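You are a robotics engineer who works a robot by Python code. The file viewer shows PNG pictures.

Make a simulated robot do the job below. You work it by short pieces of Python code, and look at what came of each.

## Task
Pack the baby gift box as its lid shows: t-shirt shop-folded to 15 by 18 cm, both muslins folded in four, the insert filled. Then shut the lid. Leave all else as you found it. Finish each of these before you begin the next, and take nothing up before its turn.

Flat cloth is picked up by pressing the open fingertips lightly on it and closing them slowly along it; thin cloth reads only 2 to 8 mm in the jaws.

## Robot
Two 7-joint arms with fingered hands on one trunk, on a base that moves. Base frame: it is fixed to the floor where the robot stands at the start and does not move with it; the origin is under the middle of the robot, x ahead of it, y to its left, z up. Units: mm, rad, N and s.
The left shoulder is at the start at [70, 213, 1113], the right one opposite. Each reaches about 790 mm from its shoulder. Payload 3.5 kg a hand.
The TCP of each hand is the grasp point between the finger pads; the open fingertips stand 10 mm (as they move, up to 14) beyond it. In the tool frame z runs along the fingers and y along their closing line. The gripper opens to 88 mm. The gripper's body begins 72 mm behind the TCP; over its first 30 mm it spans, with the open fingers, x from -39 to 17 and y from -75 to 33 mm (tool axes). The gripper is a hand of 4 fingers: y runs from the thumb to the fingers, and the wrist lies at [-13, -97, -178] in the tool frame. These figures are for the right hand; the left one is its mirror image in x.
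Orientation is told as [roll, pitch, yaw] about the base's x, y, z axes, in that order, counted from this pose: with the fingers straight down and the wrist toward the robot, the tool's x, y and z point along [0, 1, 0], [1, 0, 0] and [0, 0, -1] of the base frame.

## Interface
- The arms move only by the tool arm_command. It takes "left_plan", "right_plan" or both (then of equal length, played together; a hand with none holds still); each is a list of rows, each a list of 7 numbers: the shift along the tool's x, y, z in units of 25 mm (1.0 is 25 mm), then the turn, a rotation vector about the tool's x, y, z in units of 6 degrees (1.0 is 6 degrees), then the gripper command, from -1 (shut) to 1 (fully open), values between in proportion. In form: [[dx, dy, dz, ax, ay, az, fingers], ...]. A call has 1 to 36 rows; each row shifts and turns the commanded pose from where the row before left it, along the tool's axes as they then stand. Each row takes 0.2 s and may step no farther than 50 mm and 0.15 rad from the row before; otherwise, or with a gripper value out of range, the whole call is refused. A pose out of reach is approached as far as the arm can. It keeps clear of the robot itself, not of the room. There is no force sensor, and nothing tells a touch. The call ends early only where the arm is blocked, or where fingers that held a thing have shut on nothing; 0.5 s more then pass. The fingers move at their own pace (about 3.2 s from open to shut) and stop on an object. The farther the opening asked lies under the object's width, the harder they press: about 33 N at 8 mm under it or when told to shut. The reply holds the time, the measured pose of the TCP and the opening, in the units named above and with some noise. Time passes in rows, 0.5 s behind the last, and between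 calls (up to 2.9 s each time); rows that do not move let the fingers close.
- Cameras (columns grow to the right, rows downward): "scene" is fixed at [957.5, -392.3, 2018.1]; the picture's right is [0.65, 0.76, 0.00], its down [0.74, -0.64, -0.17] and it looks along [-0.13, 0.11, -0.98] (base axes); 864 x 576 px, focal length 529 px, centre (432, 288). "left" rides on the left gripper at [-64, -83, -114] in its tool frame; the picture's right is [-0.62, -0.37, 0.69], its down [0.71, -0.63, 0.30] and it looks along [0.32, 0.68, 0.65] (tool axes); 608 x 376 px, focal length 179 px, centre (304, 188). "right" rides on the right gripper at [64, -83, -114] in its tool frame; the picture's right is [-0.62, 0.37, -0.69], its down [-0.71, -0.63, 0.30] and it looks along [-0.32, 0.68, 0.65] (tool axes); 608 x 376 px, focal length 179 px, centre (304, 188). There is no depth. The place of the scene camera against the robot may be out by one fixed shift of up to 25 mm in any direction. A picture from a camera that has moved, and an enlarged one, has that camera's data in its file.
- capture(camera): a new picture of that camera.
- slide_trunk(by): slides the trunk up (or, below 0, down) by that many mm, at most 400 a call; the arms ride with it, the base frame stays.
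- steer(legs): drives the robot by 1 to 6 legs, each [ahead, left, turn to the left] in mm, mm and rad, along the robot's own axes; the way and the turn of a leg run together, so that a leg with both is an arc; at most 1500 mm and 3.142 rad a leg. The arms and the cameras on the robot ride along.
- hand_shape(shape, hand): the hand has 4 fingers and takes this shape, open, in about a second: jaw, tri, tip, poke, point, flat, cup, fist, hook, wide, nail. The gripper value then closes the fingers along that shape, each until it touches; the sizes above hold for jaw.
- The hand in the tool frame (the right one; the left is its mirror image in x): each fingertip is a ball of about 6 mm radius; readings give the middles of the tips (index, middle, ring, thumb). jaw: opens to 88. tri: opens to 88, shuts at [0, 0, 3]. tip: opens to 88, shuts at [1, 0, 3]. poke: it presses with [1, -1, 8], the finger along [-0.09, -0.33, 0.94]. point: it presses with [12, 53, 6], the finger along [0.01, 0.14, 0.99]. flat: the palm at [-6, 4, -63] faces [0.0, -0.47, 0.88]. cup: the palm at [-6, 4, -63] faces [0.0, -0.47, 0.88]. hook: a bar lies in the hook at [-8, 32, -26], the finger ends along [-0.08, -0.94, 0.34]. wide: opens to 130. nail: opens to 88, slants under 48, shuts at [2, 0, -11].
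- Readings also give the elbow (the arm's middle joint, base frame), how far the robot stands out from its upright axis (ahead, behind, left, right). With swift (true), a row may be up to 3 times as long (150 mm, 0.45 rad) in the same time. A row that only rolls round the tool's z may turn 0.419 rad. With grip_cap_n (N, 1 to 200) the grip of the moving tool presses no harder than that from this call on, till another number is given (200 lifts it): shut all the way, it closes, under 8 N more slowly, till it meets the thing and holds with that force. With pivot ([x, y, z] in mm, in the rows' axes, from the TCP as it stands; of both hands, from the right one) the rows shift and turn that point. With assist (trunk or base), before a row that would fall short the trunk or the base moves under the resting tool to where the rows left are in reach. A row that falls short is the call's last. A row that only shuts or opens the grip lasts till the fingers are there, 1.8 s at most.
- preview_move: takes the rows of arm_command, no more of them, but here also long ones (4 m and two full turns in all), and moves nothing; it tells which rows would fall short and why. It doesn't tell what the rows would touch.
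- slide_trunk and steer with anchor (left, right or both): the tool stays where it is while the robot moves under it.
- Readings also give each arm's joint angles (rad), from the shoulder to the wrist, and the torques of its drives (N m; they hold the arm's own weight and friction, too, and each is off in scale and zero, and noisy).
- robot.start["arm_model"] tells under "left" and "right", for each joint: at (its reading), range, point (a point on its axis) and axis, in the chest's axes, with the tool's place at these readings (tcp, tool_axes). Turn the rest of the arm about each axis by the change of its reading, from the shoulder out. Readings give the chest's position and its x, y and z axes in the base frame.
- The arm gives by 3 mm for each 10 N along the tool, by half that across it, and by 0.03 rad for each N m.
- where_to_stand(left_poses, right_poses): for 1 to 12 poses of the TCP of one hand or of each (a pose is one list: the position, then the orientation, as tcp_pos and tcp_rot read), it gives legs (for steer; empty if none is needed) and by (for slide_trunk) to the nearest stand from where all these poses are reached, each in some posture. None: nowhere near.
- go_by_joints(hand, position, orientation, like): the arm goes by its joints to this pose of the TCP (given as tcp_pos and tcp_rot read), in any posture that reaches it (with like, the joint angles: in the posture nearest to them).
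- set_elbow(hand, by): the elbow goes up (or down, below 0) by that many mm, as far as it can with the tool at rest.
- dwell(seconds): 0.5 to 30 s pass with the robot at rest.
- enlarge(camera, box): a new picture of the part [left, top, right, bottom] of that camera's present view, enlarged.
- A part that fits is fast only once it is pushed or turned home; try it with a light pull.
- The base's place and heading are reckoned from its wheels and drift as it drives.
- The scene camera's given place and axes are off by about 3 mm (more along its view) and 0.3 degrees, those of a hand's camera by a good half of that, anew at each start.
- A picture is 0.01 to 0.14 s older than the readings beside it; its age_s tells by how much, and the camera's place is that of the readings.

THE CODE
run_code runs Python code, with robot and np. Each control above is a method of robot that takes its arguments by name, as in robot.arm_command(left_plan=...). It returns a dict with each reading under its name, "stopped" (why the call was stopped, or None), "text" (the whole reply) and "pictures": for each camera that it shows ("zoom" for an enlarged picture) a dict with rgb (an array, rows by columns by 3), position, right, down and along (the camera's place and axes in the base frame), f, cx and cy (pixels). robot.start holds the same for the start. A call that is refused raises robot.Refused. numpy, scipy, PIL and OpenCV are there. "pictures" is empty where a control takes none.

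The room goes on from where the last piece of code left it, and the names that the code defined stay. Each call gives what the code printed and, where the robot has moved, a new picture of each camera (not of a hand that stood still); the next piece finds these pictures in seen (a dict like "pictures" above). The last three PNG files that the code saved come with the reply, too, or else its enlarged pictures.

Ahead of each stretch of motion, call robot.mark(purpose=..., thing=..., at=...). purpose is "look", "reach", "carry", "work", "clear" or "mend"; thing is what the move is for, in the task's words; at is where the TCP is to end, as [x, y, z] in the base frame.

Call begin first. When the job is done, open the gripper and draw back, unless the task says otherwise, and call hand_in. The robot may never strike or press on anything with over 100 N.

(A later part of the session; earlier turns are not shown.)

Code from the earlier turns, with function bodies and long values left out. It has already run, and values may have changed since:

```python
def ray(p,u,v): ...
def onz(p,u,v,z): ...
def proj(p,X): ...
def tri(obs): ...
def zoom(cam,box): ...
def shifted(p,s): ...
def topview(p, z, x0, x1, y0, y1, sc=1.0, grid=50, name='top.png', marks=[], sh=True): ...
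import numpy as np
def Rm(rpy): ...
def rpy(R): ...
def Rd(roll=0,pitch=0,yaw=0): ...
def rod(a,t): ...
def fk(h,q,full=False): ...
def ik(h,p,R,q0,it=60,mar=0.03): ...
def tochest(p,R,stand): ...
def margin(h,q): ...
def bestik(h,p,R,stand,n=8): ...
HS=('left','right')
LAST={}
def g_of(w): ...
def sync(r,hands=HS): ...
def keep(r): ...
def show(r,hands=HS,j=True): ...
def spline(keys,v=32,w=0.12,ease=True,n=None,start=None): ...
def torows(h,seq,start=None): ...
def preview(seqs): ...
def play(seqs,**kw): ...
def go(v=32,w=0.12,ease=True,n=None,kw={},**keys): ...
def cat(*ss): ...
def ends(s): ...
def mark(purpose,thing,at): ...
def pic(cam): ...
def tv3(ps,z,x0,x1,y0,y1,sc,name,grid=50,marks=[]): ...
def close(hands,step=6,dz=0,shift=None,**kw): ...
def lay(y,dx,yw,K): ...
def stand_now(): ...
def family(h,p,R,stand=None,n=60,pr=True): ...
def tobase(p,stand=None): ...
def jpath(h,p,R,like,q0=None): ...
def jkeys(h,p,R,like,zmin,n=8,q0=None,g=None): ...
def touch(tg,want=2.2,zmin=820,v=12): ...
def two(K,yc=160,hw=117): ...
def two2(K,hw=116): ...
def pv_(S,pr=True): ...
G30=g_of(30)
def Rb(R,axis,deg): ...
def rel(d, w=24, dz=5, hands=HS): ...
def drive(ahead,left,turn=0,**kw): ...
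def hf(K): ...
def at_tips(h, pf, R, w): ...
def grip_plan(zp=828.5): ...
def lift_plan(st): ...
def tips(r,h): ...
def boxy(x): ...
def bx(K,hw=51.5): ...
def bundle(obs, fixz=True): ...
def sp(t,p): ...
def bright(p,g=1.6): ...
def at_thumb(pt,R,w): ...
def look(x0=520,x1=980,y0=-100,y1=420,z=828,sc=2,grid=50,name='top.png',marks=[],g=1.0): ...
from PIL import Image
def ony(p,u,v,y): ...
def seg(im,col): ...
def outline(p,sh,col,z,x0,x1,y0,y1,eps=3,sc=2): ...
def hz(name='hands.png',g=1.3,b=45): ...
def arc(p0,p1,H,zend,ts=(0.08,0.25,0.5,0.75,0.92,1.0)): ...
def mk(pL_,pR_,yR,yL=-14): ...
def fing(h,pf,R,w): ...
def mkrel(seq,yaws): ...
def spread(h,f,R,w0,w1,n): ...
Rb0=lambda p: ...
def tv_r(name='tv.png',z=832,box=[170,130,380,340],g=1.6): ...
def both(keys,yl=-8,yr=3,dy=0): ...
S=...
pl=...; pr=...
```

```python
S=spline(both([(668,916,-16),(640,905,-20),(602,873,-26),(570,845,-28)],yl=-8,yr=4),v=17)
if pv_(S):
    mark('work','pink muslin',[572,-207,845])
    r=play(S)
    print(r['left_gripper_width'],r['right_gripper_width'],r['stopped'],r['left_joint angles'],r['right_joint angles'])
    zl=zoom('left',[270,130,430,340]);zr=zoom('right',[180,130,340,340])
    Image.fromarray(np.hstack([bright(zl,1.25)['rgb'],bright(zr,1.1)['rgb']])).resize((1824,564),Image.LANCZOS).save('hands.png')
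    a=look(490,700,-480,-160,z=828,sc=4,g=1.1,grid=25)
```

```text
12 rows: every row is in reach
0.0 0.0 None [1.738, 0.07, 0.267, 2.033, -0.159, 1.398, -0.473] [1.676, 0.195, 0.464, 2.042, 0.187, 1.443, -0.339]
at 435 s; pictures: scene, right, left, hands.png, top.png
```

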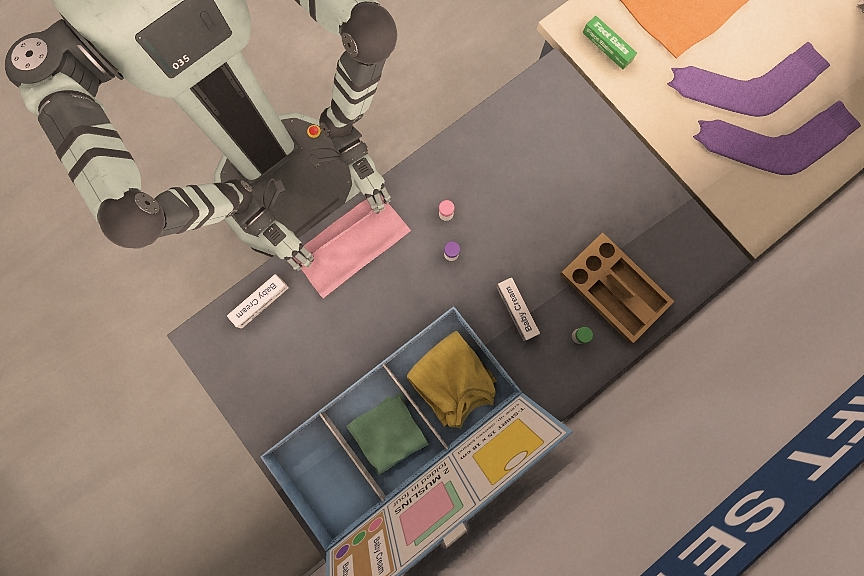

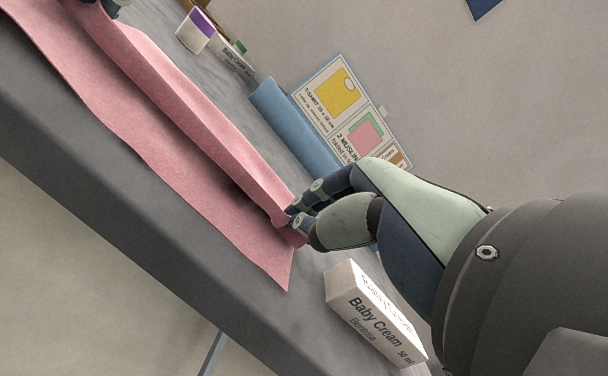

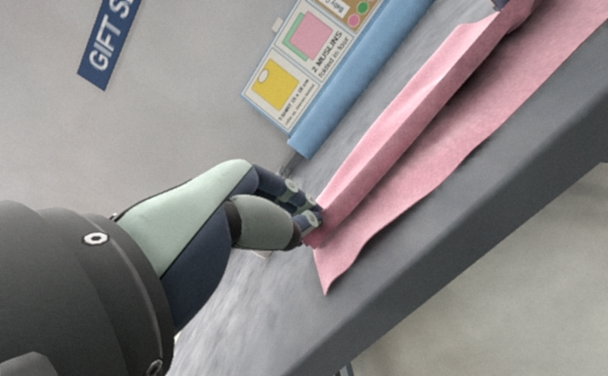

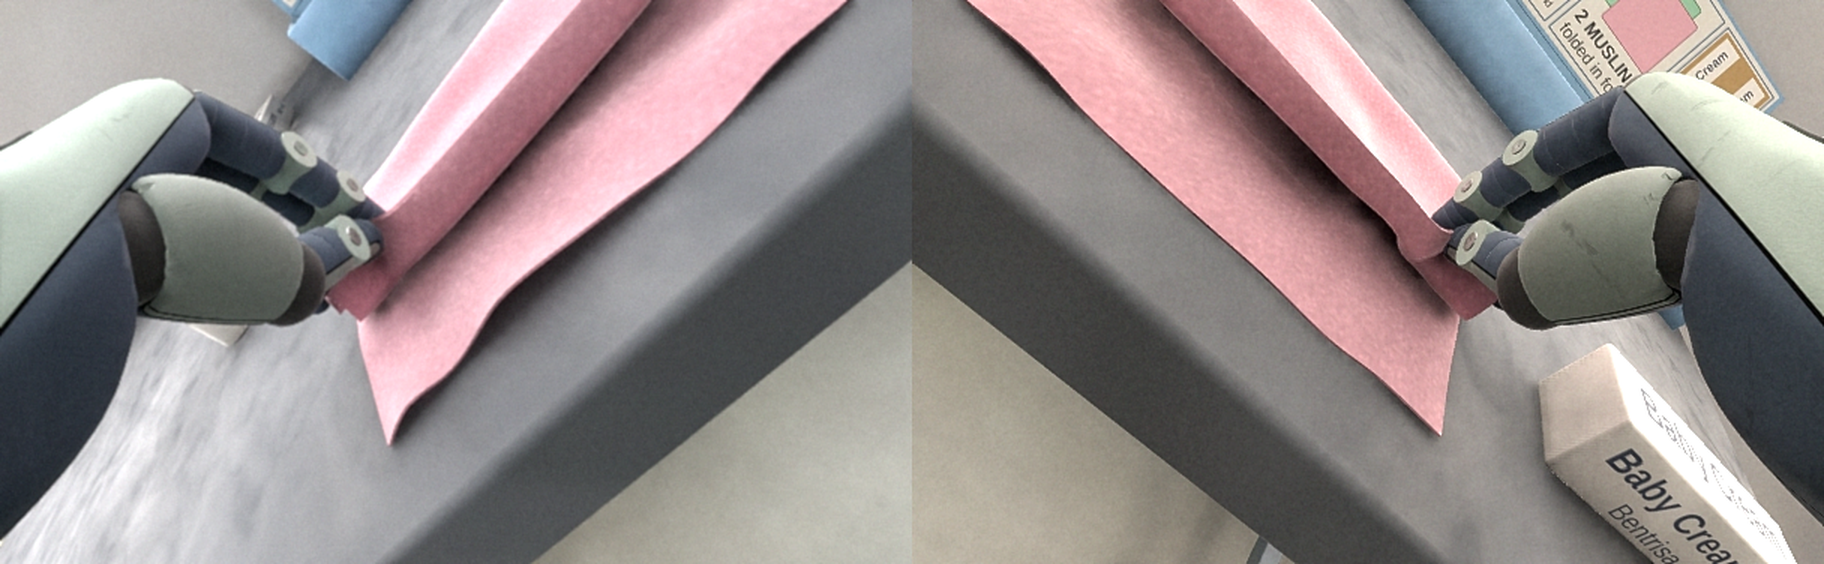

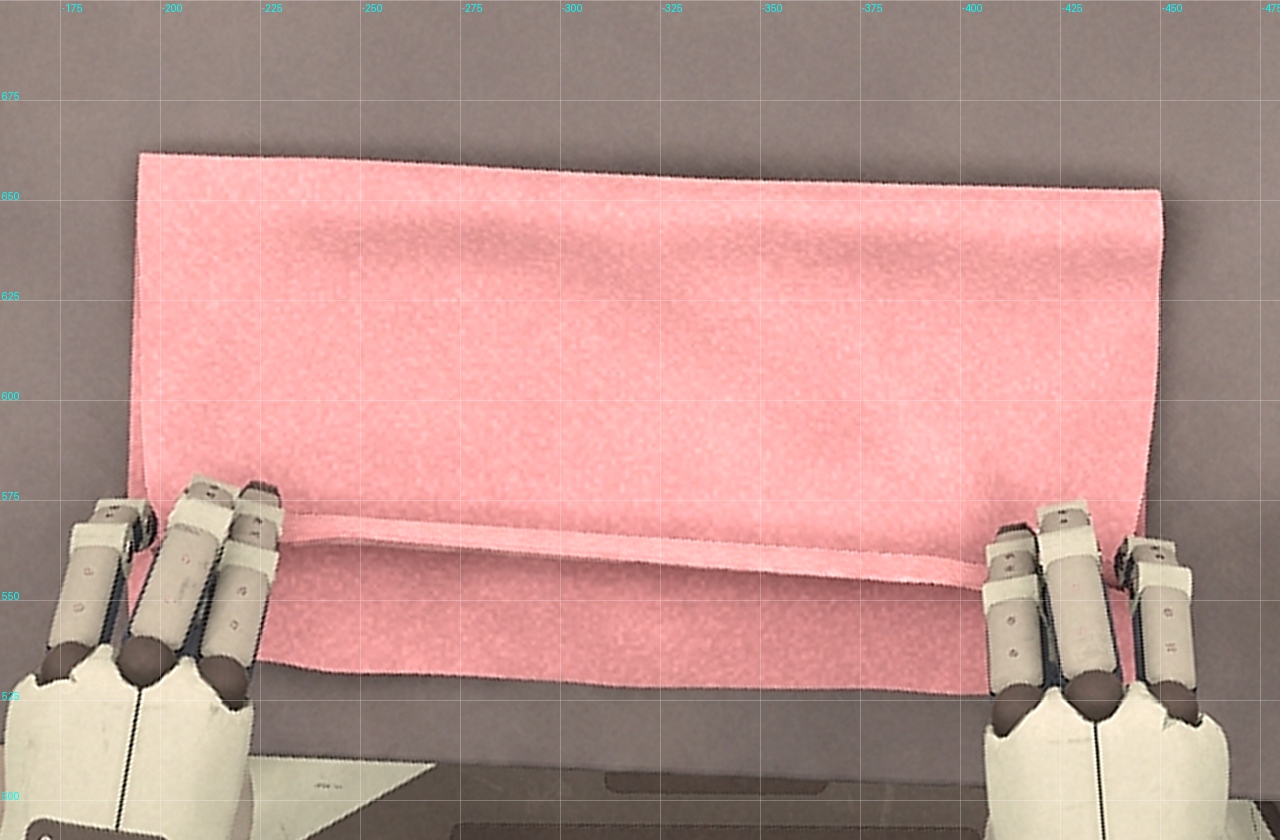

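```python
oL=tips(LAST,'left')[:2].mean(0);oR=tips(LAST,'right')[:2].mean(0);print(oL,oR)
u=np.array([1,-0.03,0])
seq=[(-1,846,-26,8),(-5,846,-20,14),(-8,845,-13,20),(-9,841,-6,22),(-7,836,0,22),(-1,832.5,2,22),(9,831.5,2,22),(20,831,2,22),(31,831,2,22),(42,831,2,22),(50,833,2,22),(54,842,2,22)]
def ks(h,o,yaw): return [fing(h,np.array([*(o-u*d)[:2],z]),Rd(0,p,yaw),w) for d,z,p,w in seq]
S=dict(left=ks('left',oL,-8),right=ks('right',oR,4))
T=spline(dict(left=[((520,-185,890),Rd(0,0,-14),g_of(26)),((545,-60,945),Rd(0,0,-28),G30)],right=[((512,-408,885),Rd(0,0,16),g_of(28)),((535,-400,930),Rd(0,0,42),g_of(36))]),v=30,start=ends(S))
print([k[0].round() for k in S['right']])
if pv_(cat(S,T)):
    mark('clear','pink muslin',[545,-60,945])
    r=play(cat(S,T))
    print(r['stopped'],r['left_joint angles'],r['right_joint angles'])
    pl=pic('left');pr=pic('right')
    a=look(490,700,-480,-160,z=826,sc=4,g=1.05,grid=25)
    tv3([(pl,False),(pr,False)],825,490,700,-480,-150,2.6,'tv.png',25)
```

```text
[ 578.45 -207.85  845.8 ] [ 573.8  -410.05  844.4 ]
[array([ 564., -409.,  844.]), array([ 565., -409.,  844.]), array([ 565., -409.,  844.]), array([ 565., -410.,  842.]), array([ 564., -409.,  839.]), array([ 558., -409.,  836.]), array([ 548., -409.,  835.]), array([ 537., -409.,  835.]), array([ 526., -408.,  835.]), array([ 515., -408.,  835.]), array([ 507., -408.,  837.]), array([ 503., -408.,  846.])]
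20 rows: every row is in reach
None [1.93, 1.241, 1.014, 2.159, 0.716, 0.255, -1.264] [1.688, 0.812, 1.239, 2.145, 0.745, 0.389, -1.131]
at 439 s; pictures: scene, right, left, top.png, tv.png
```

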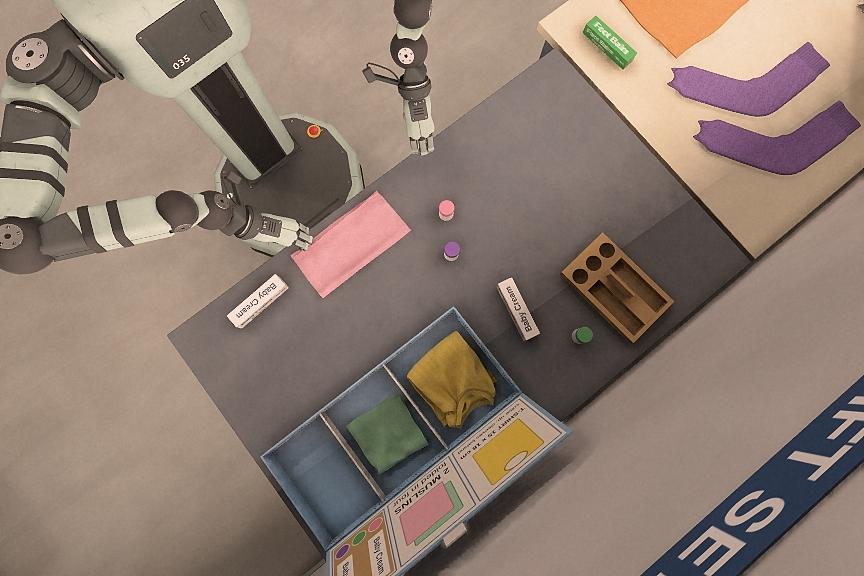

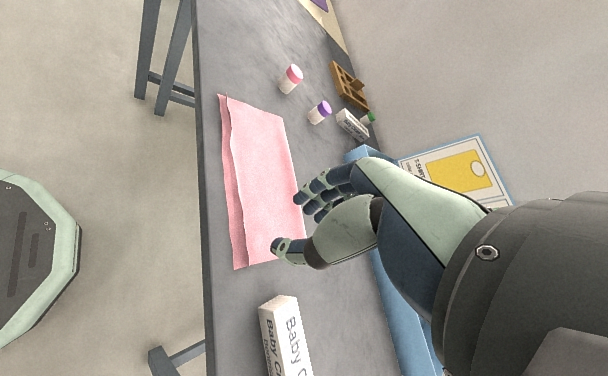

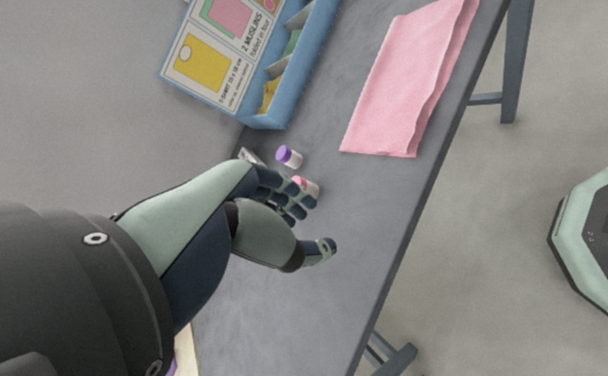

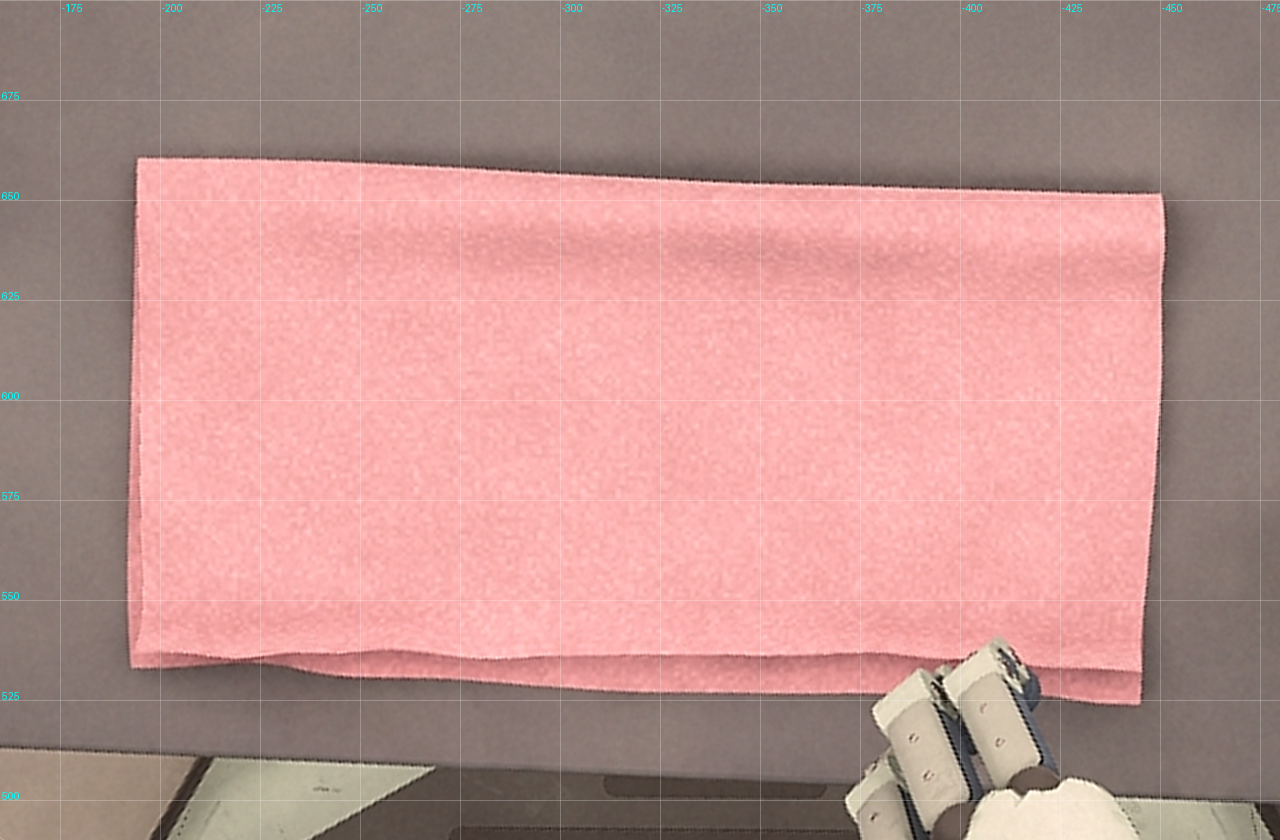

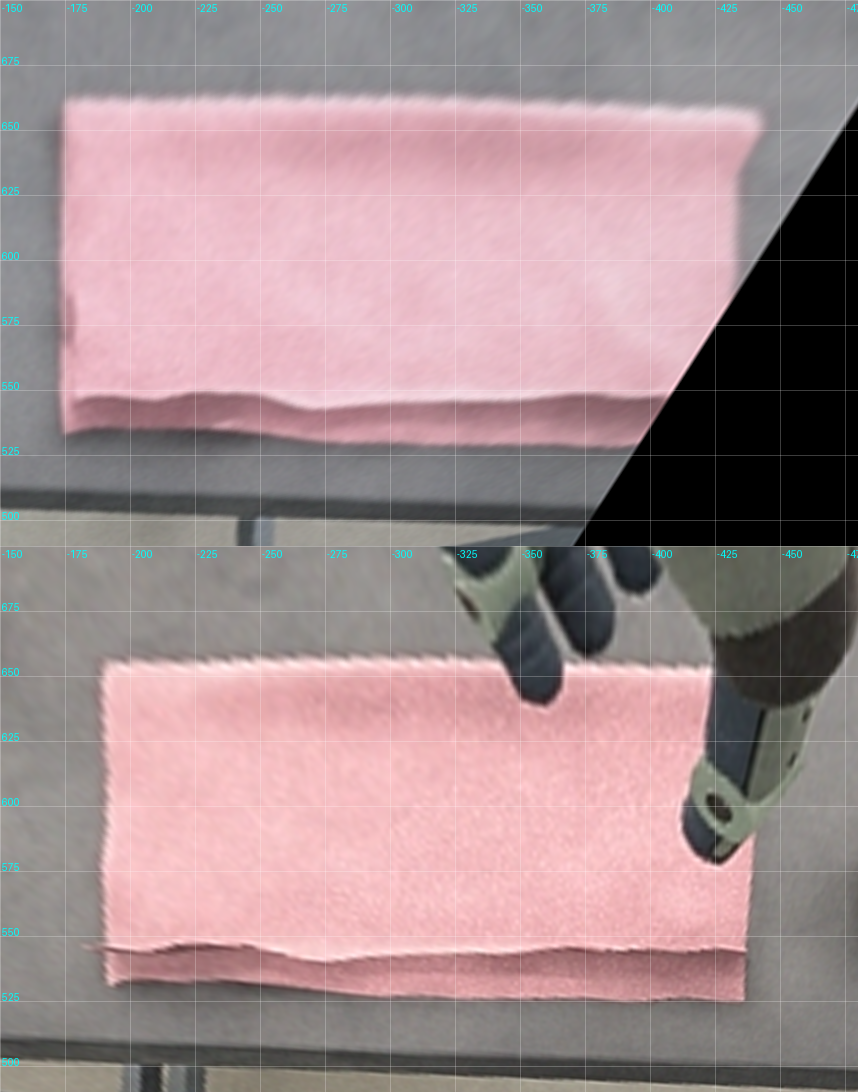

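```python
RG=Rd(0,-0.7,88)
pG=np.array([595,-313,826.3])
S=spline(dict(right=[((570,-345,900),Rd(0,0,70),g_of(36)),(pG+[-3,-4,42],Rd(0,-0.7,85),g_of(36)),(pG+[0,0,16],RG,g_of(36))]),v=26)
if pv_(S):
    mark('reach','pink muslin',pG.tolist())
    r=play(S)
    pr=pic('right')
    tv3([(pr,False)],823.5,490,700,-480,-150,3,'tv.png',25,marks=[tuple(x[:2]) for x in tips(LAST,'right')])
    a=look(490,700,-480,-150,z=823.5,sc=3,g=1.05,grid=25)
    print(tips(r,'right'),r['right_fingertips'],r['right_joint angles'])
```

```text
9 rows: every row is in reach
[[ 591.3 -288.7  840.3]
 [ 605.9 -289.6  840.2]
 [ 618.7 -289.8  842.7]
 [ 594.5 -337.4  839.1]] [[5.0, 24.1, 2.5], [-9.6, 23.8, 2.6], [-22.4, 24.1, 0.0], [-0.1, -24.5, 3.1]] [1.499, 0.354, 1.134, 1.342, 0.51, -0.34, -1.977]
at 442 s; pictures: scene, right, tv.png, top.png
```

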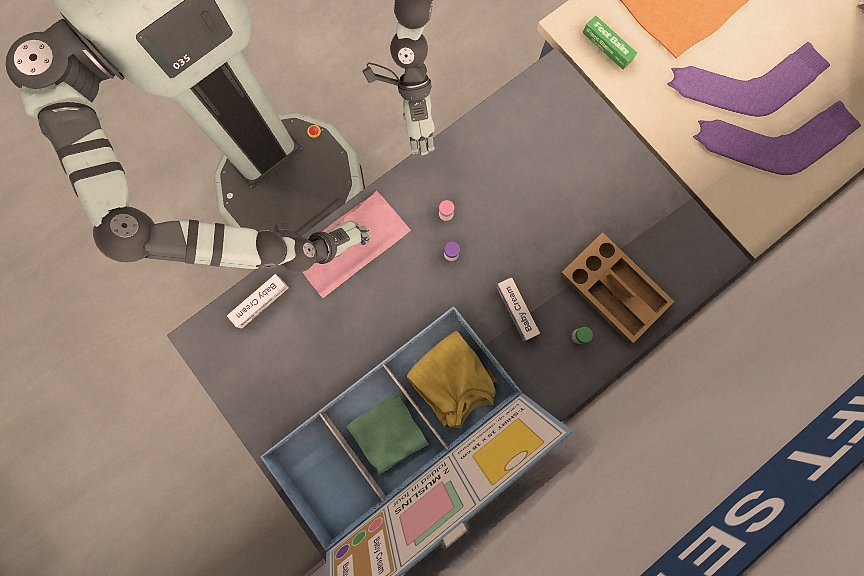

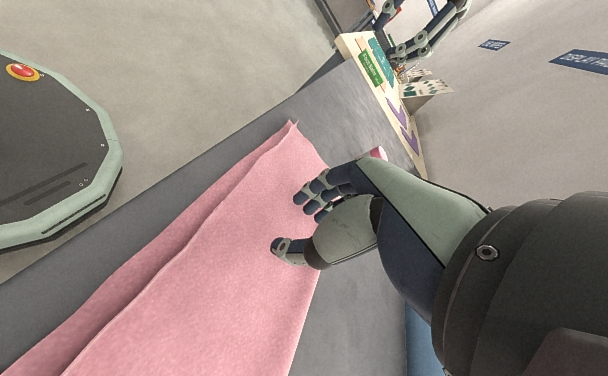

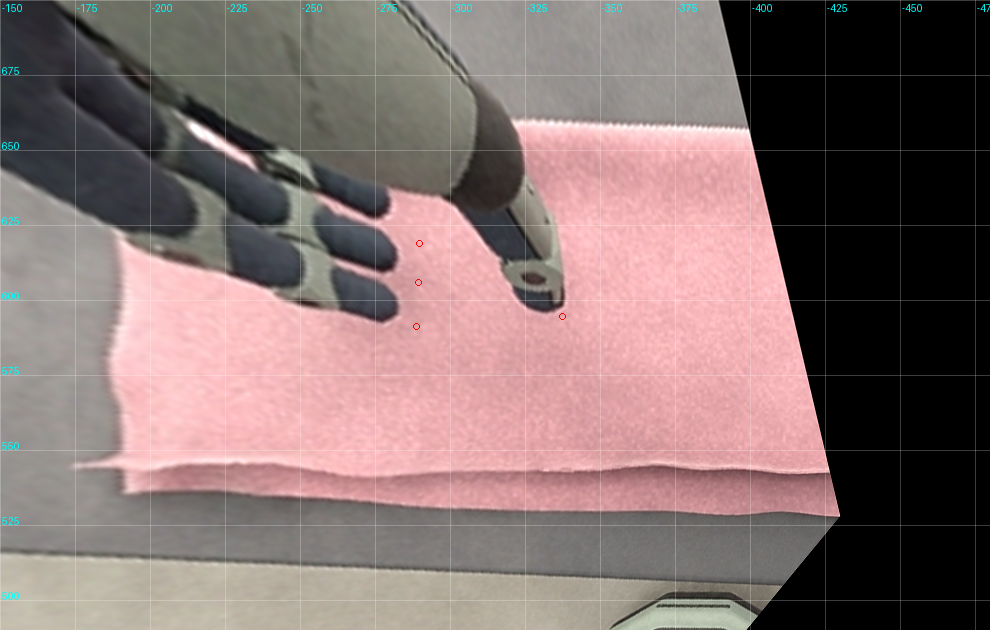

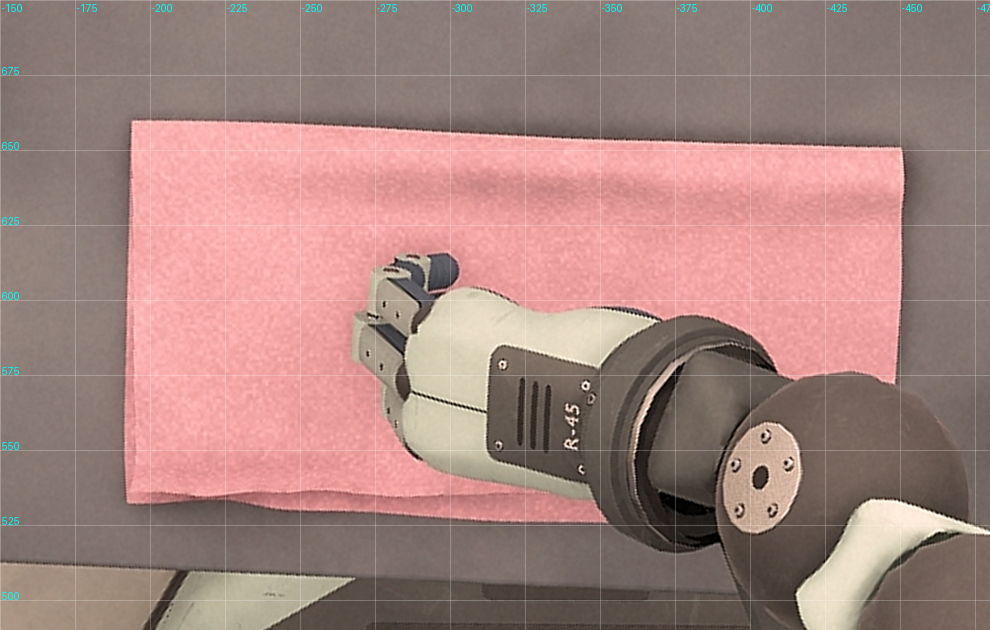

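```python
pG=np.array([597,-312.5,826.3])
r=touch({'right':(pG,RG)},want=2.6)
print(tips(r,'right'))
r=close(['right'],step=5)
print(r['right_gripper_width'],r['right_fingertips'])
zl=zoom('left',[330,0,520,170]);Image.fromarray(bright(zl,1.1)['rgb']).resize((1216,752),Image.LANCZOS).save('zl0.png')
mark('work','pink muslin',[597,-312,985])
r=go(v=14,right=[((597,-312.5,880),RG,-1)])
print(r['right_gripper_width'])
zl=zoom('left',[330,0,520,170]);Image.fromarray(bright(zl,1.1)['rgb']).resize((1216,752),Image.LANCZOS).save('zl.png')
a=look(490,700,-480,-150,z=823.5,sc=3,g=1.05,grid=25)
```

```text
press {'right': np.float64(3.4)}
[[ 593.5 -287.5  827.4]
 [ 608.1 -288.4  827.3]
 [ 620.9 -288.6  829.9]
 [ 596.8 -336.3  826.4]]
6.8 [[4.1, 9.8, 3.3], [-10.1, 9.9, 2.2], [-23.3, 4.4, 1.2], [0.1, -1.5, -0.9]]
6.4
at 448 s; pictures: scene, right, zl0.png, zl.png, top.png
```

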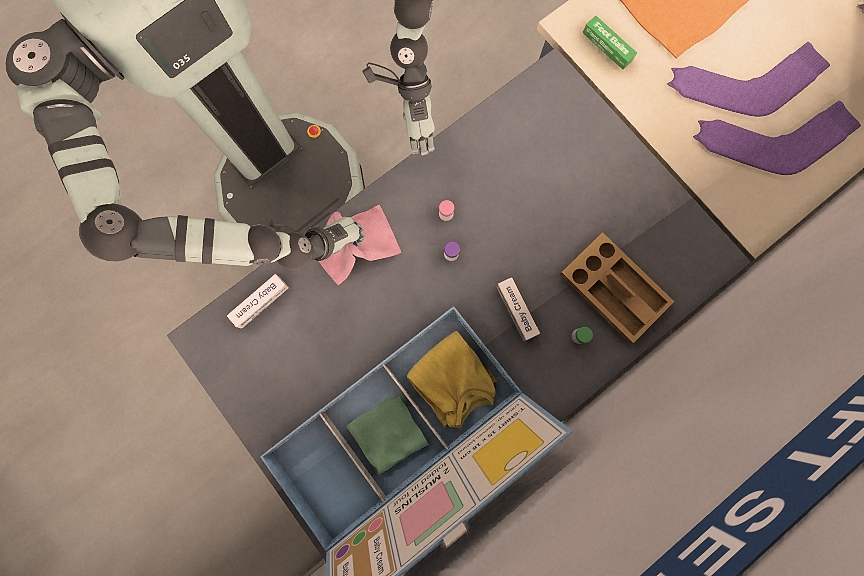

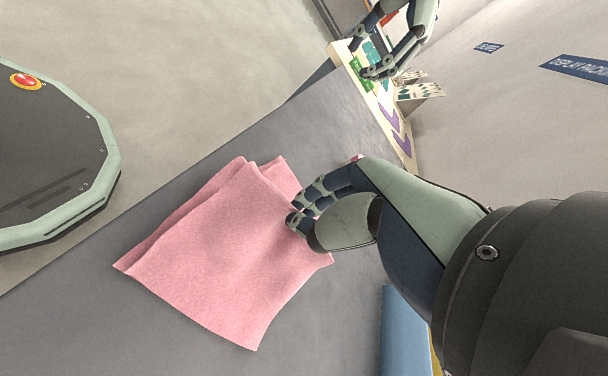

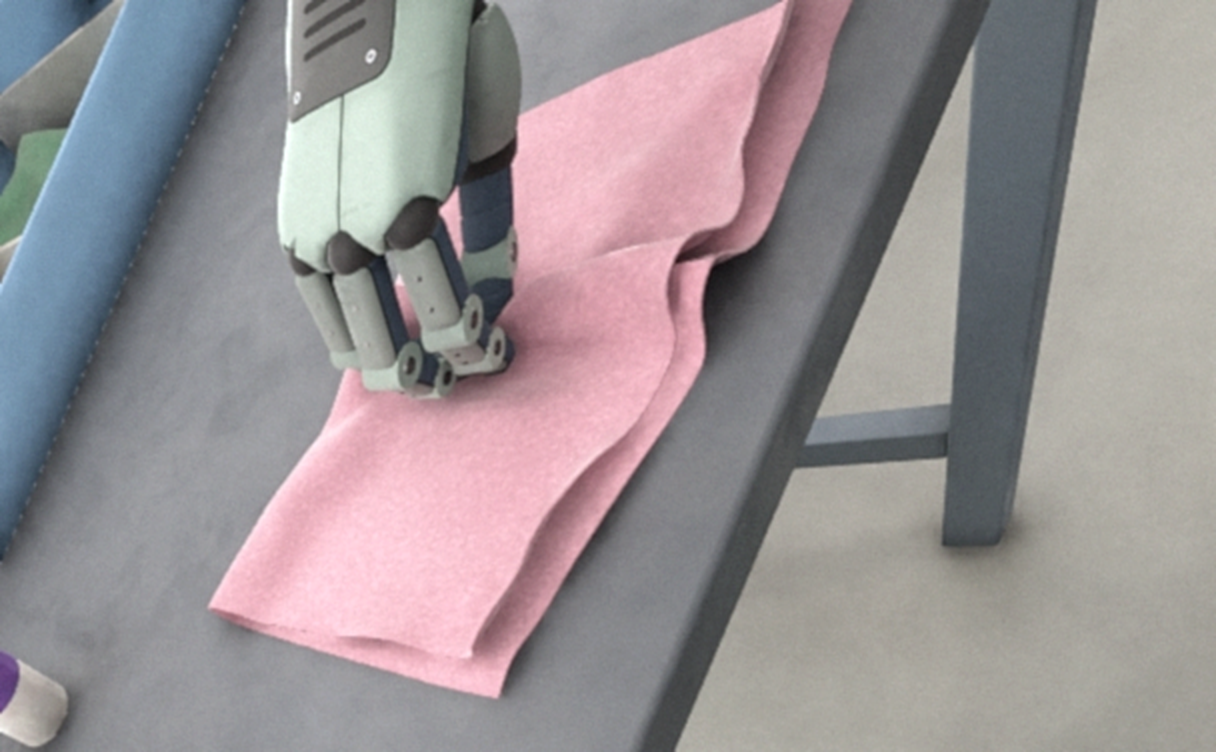

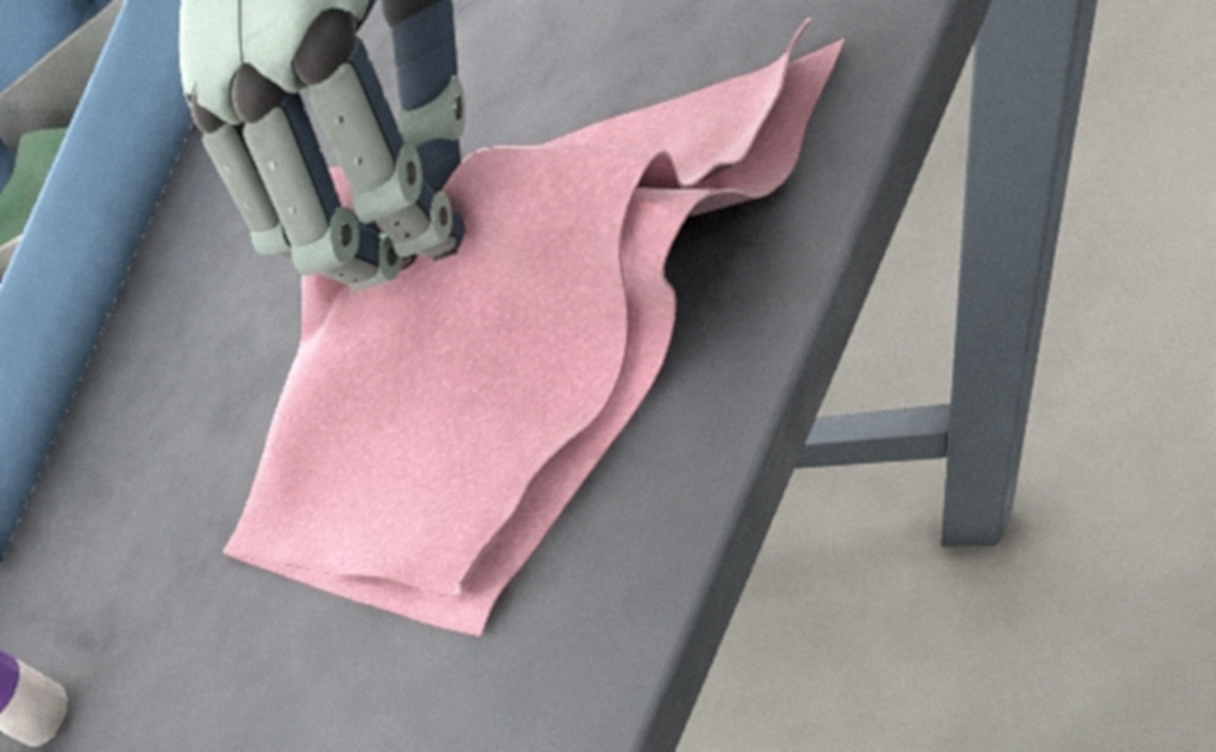

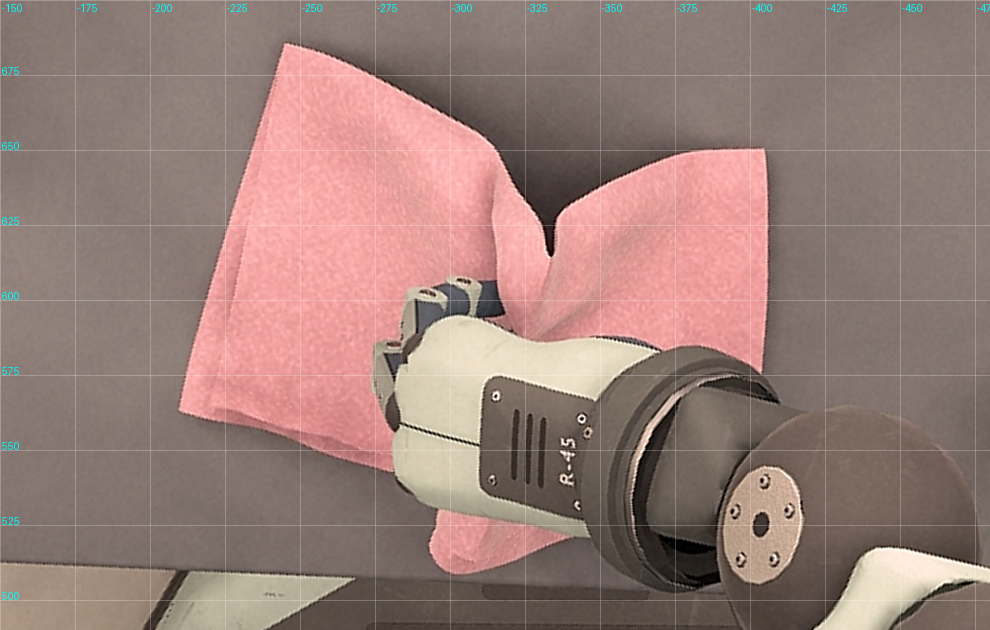

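```python
S=spline(dict(right=[((597,-312.5,955),RG,-1),((594,-330,995),Rd(0,0,80),-1),((575,-420,1012),Rd(0,0,40),-1),((545,-512,1012),Rd(0,0,-2.6),-1)]),v=22,w=0.11)
if pv_(S):
    mark('carry','pink muslin',[1030,-525,852])
    r=play(S)
    r=drive(258,0,0)
    print(r['right_joint angles'])
    pr=pic('right');pl=pic('left')
    zr=zoom('right',[120,110,400,376]);Image.fromarray(bright(zr,1.0)['rgb']).resize((1216,752),Image.LANCZOS).save('zr.png')
    tv3([(pr,False),(pic('scene'),True)],889,740,1120,-700,-400,2.2,'tv.png',25)
```

```text
21 rows: every row is in reach
t 455.1 stopped None base [348.7, -303.0, 0.0] chest z 1210.5
  left [800.6 -59.  945.4] [  0.    0.  -27.9] w 29.1 err [0. 0. 0.] 0.0
  right [ 802.4 -511.8 1012.5] [ 0.  -0.1 -2.4] w 1.0 err [0. 0. 0.] 0.0
[2.068, 0.887, 1.171, 2.304, 1.26, 0.417, -0.162]
at 456 s; pictures: scene, right, left, zr.png, tv.png
```

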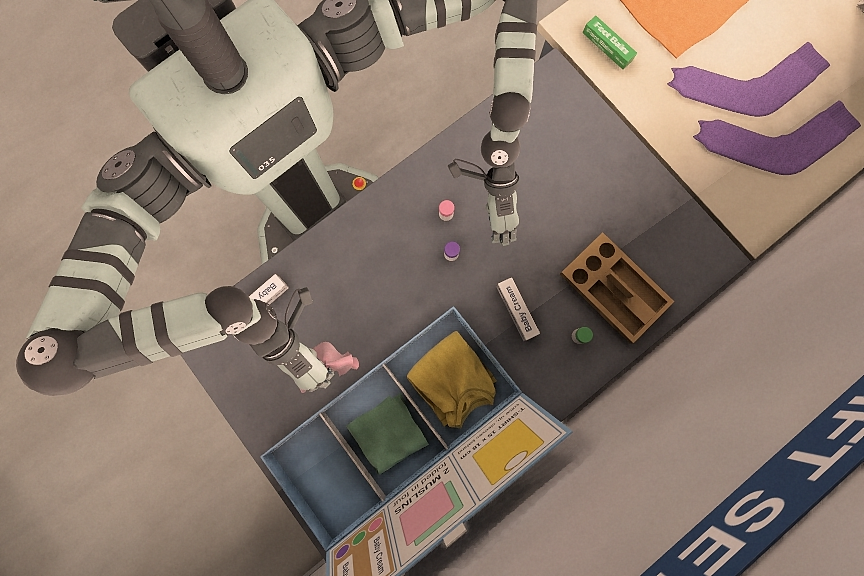

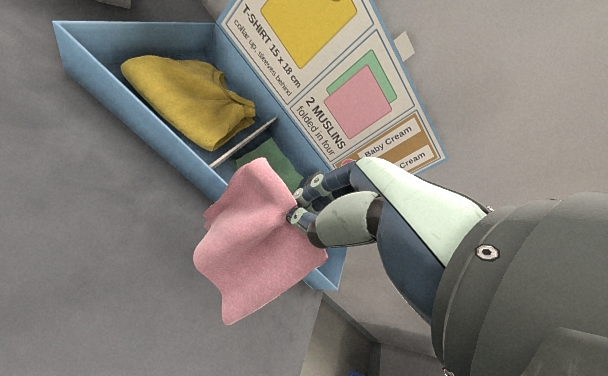

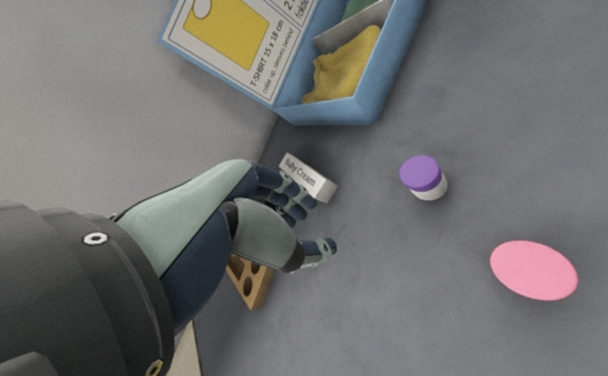

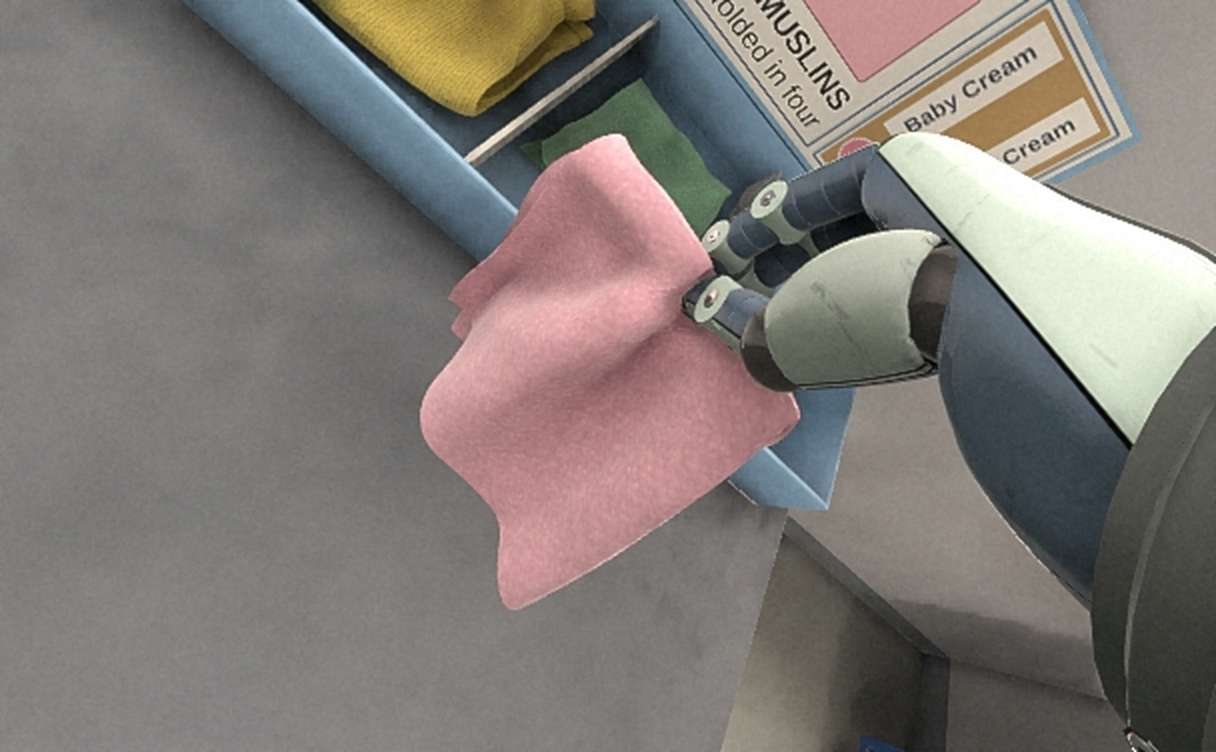

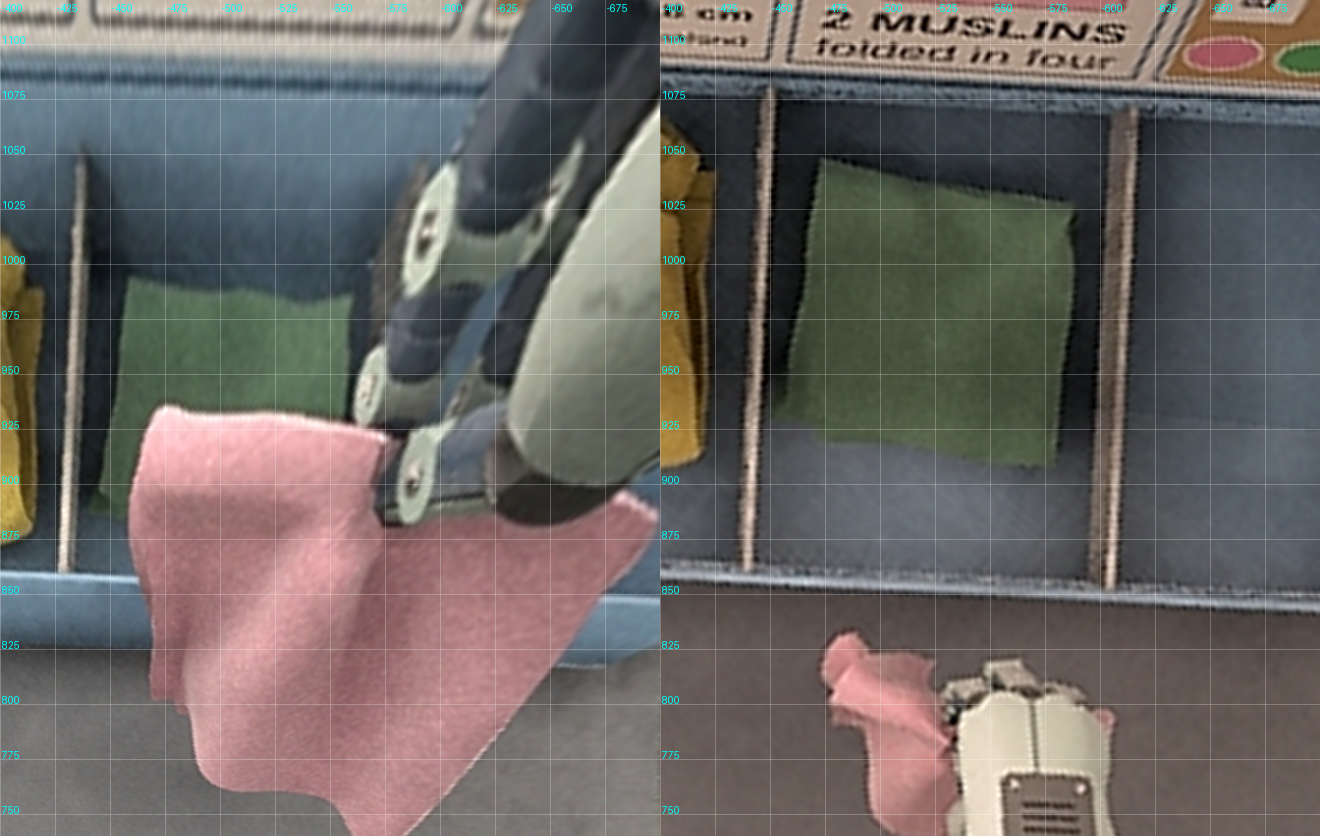

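```python
S=spline(dict(right=[((836,-511,974),Rb0(-4),-1),((878,-513,938),Rb0(-12),-1),((922,-516,912),Rb0(-19),-1),((960,-518,912),Rb0(-22),-1)]),v=15)
T=spline(dict(right=[((1000,-521,873),Rb0(-24),-1),((1022,-523,852),Rb0(-26),-1)]),v=14,start=ends(S))
if pv_(cat(S,T)):
    r=play(S)
    print(r['right_gripper_width'])
    zr=zoom('right',[100,90,400,376]);Image.fromarray(bright(zr,1.3)['rgb']).resize((1216,752),Image.LANCZOS).save('zr.png')
    a=look(820,1100,-640,-420,z=840,sc=3.5,g=1.4,grid=25)
```

```text
23 rows: every row is in reach
1.0
at 460 s; pictures: scene, right, zr.png, top.png
```

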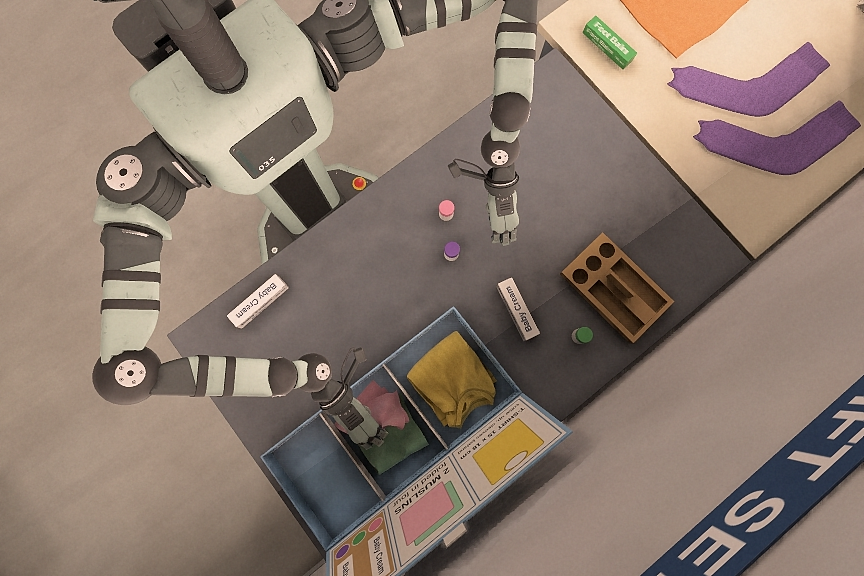

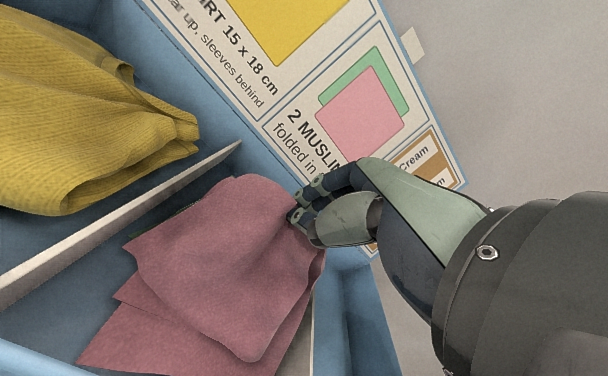

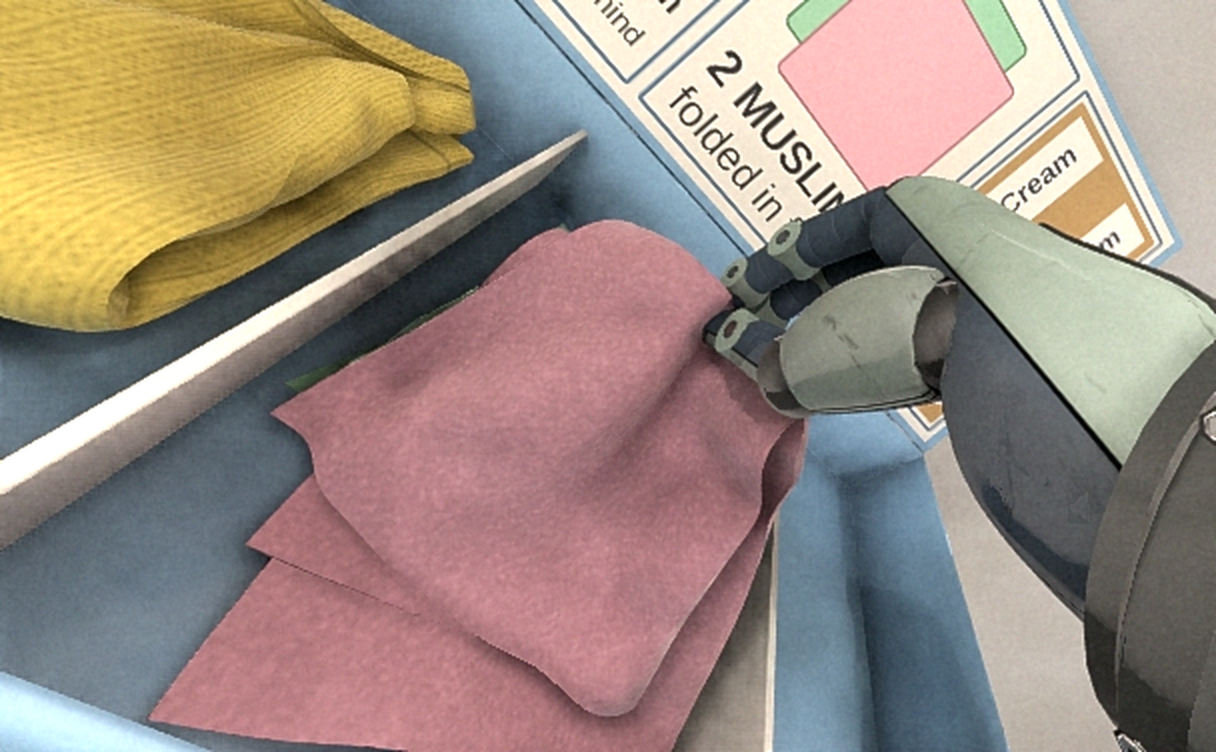

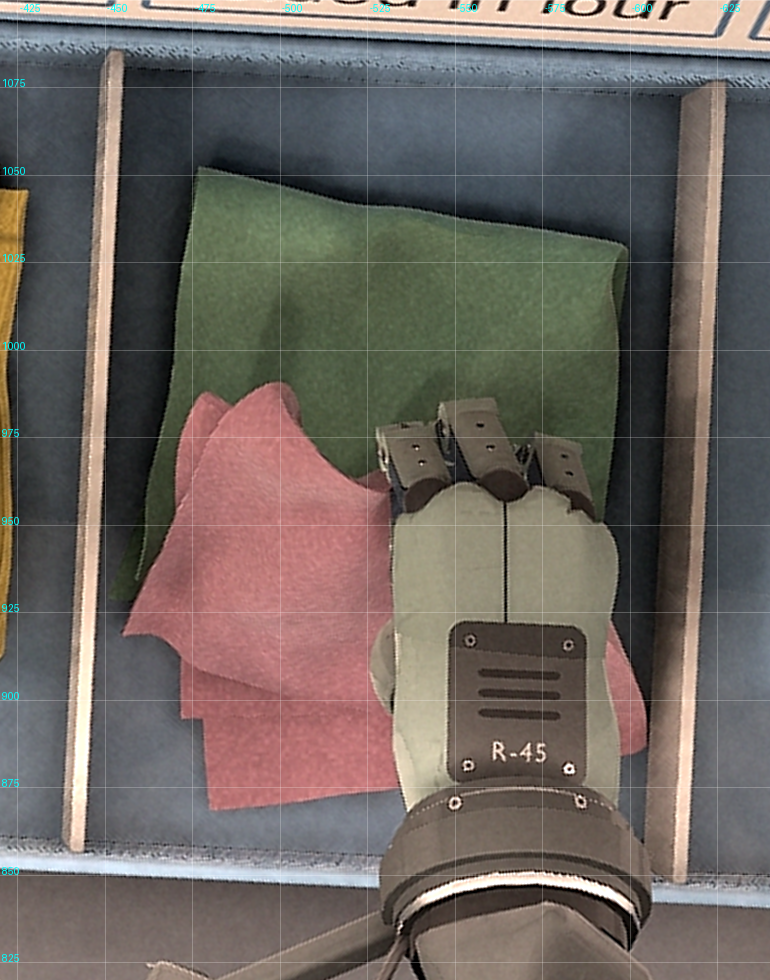

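```python
T=spline(dict(right=[((1003,-520,877),Rb0(-24),-1),((1030,-521,852),Rb0(-26),-1)]),v=13)
if pv_(T):
    r=play(T)
    print(r['right_gripper_width'],r['right_tcp_pos'])
    zr=zoom('right',[0,90,400,376]);Image.fromarray(bright(zr,1.4)['rgb']).resize((1216,752),Image.LANCZOS).save('zr.png')
    a=look(840,1100,-640,-420,z=838,sc=4,g=1.5,grid=25)
```

```text
9 rows: every row is in reach
1.0 [1030.0, -520.3, 851.7]
at 462 s; pictures: scene, right, zr.png, top.png
```

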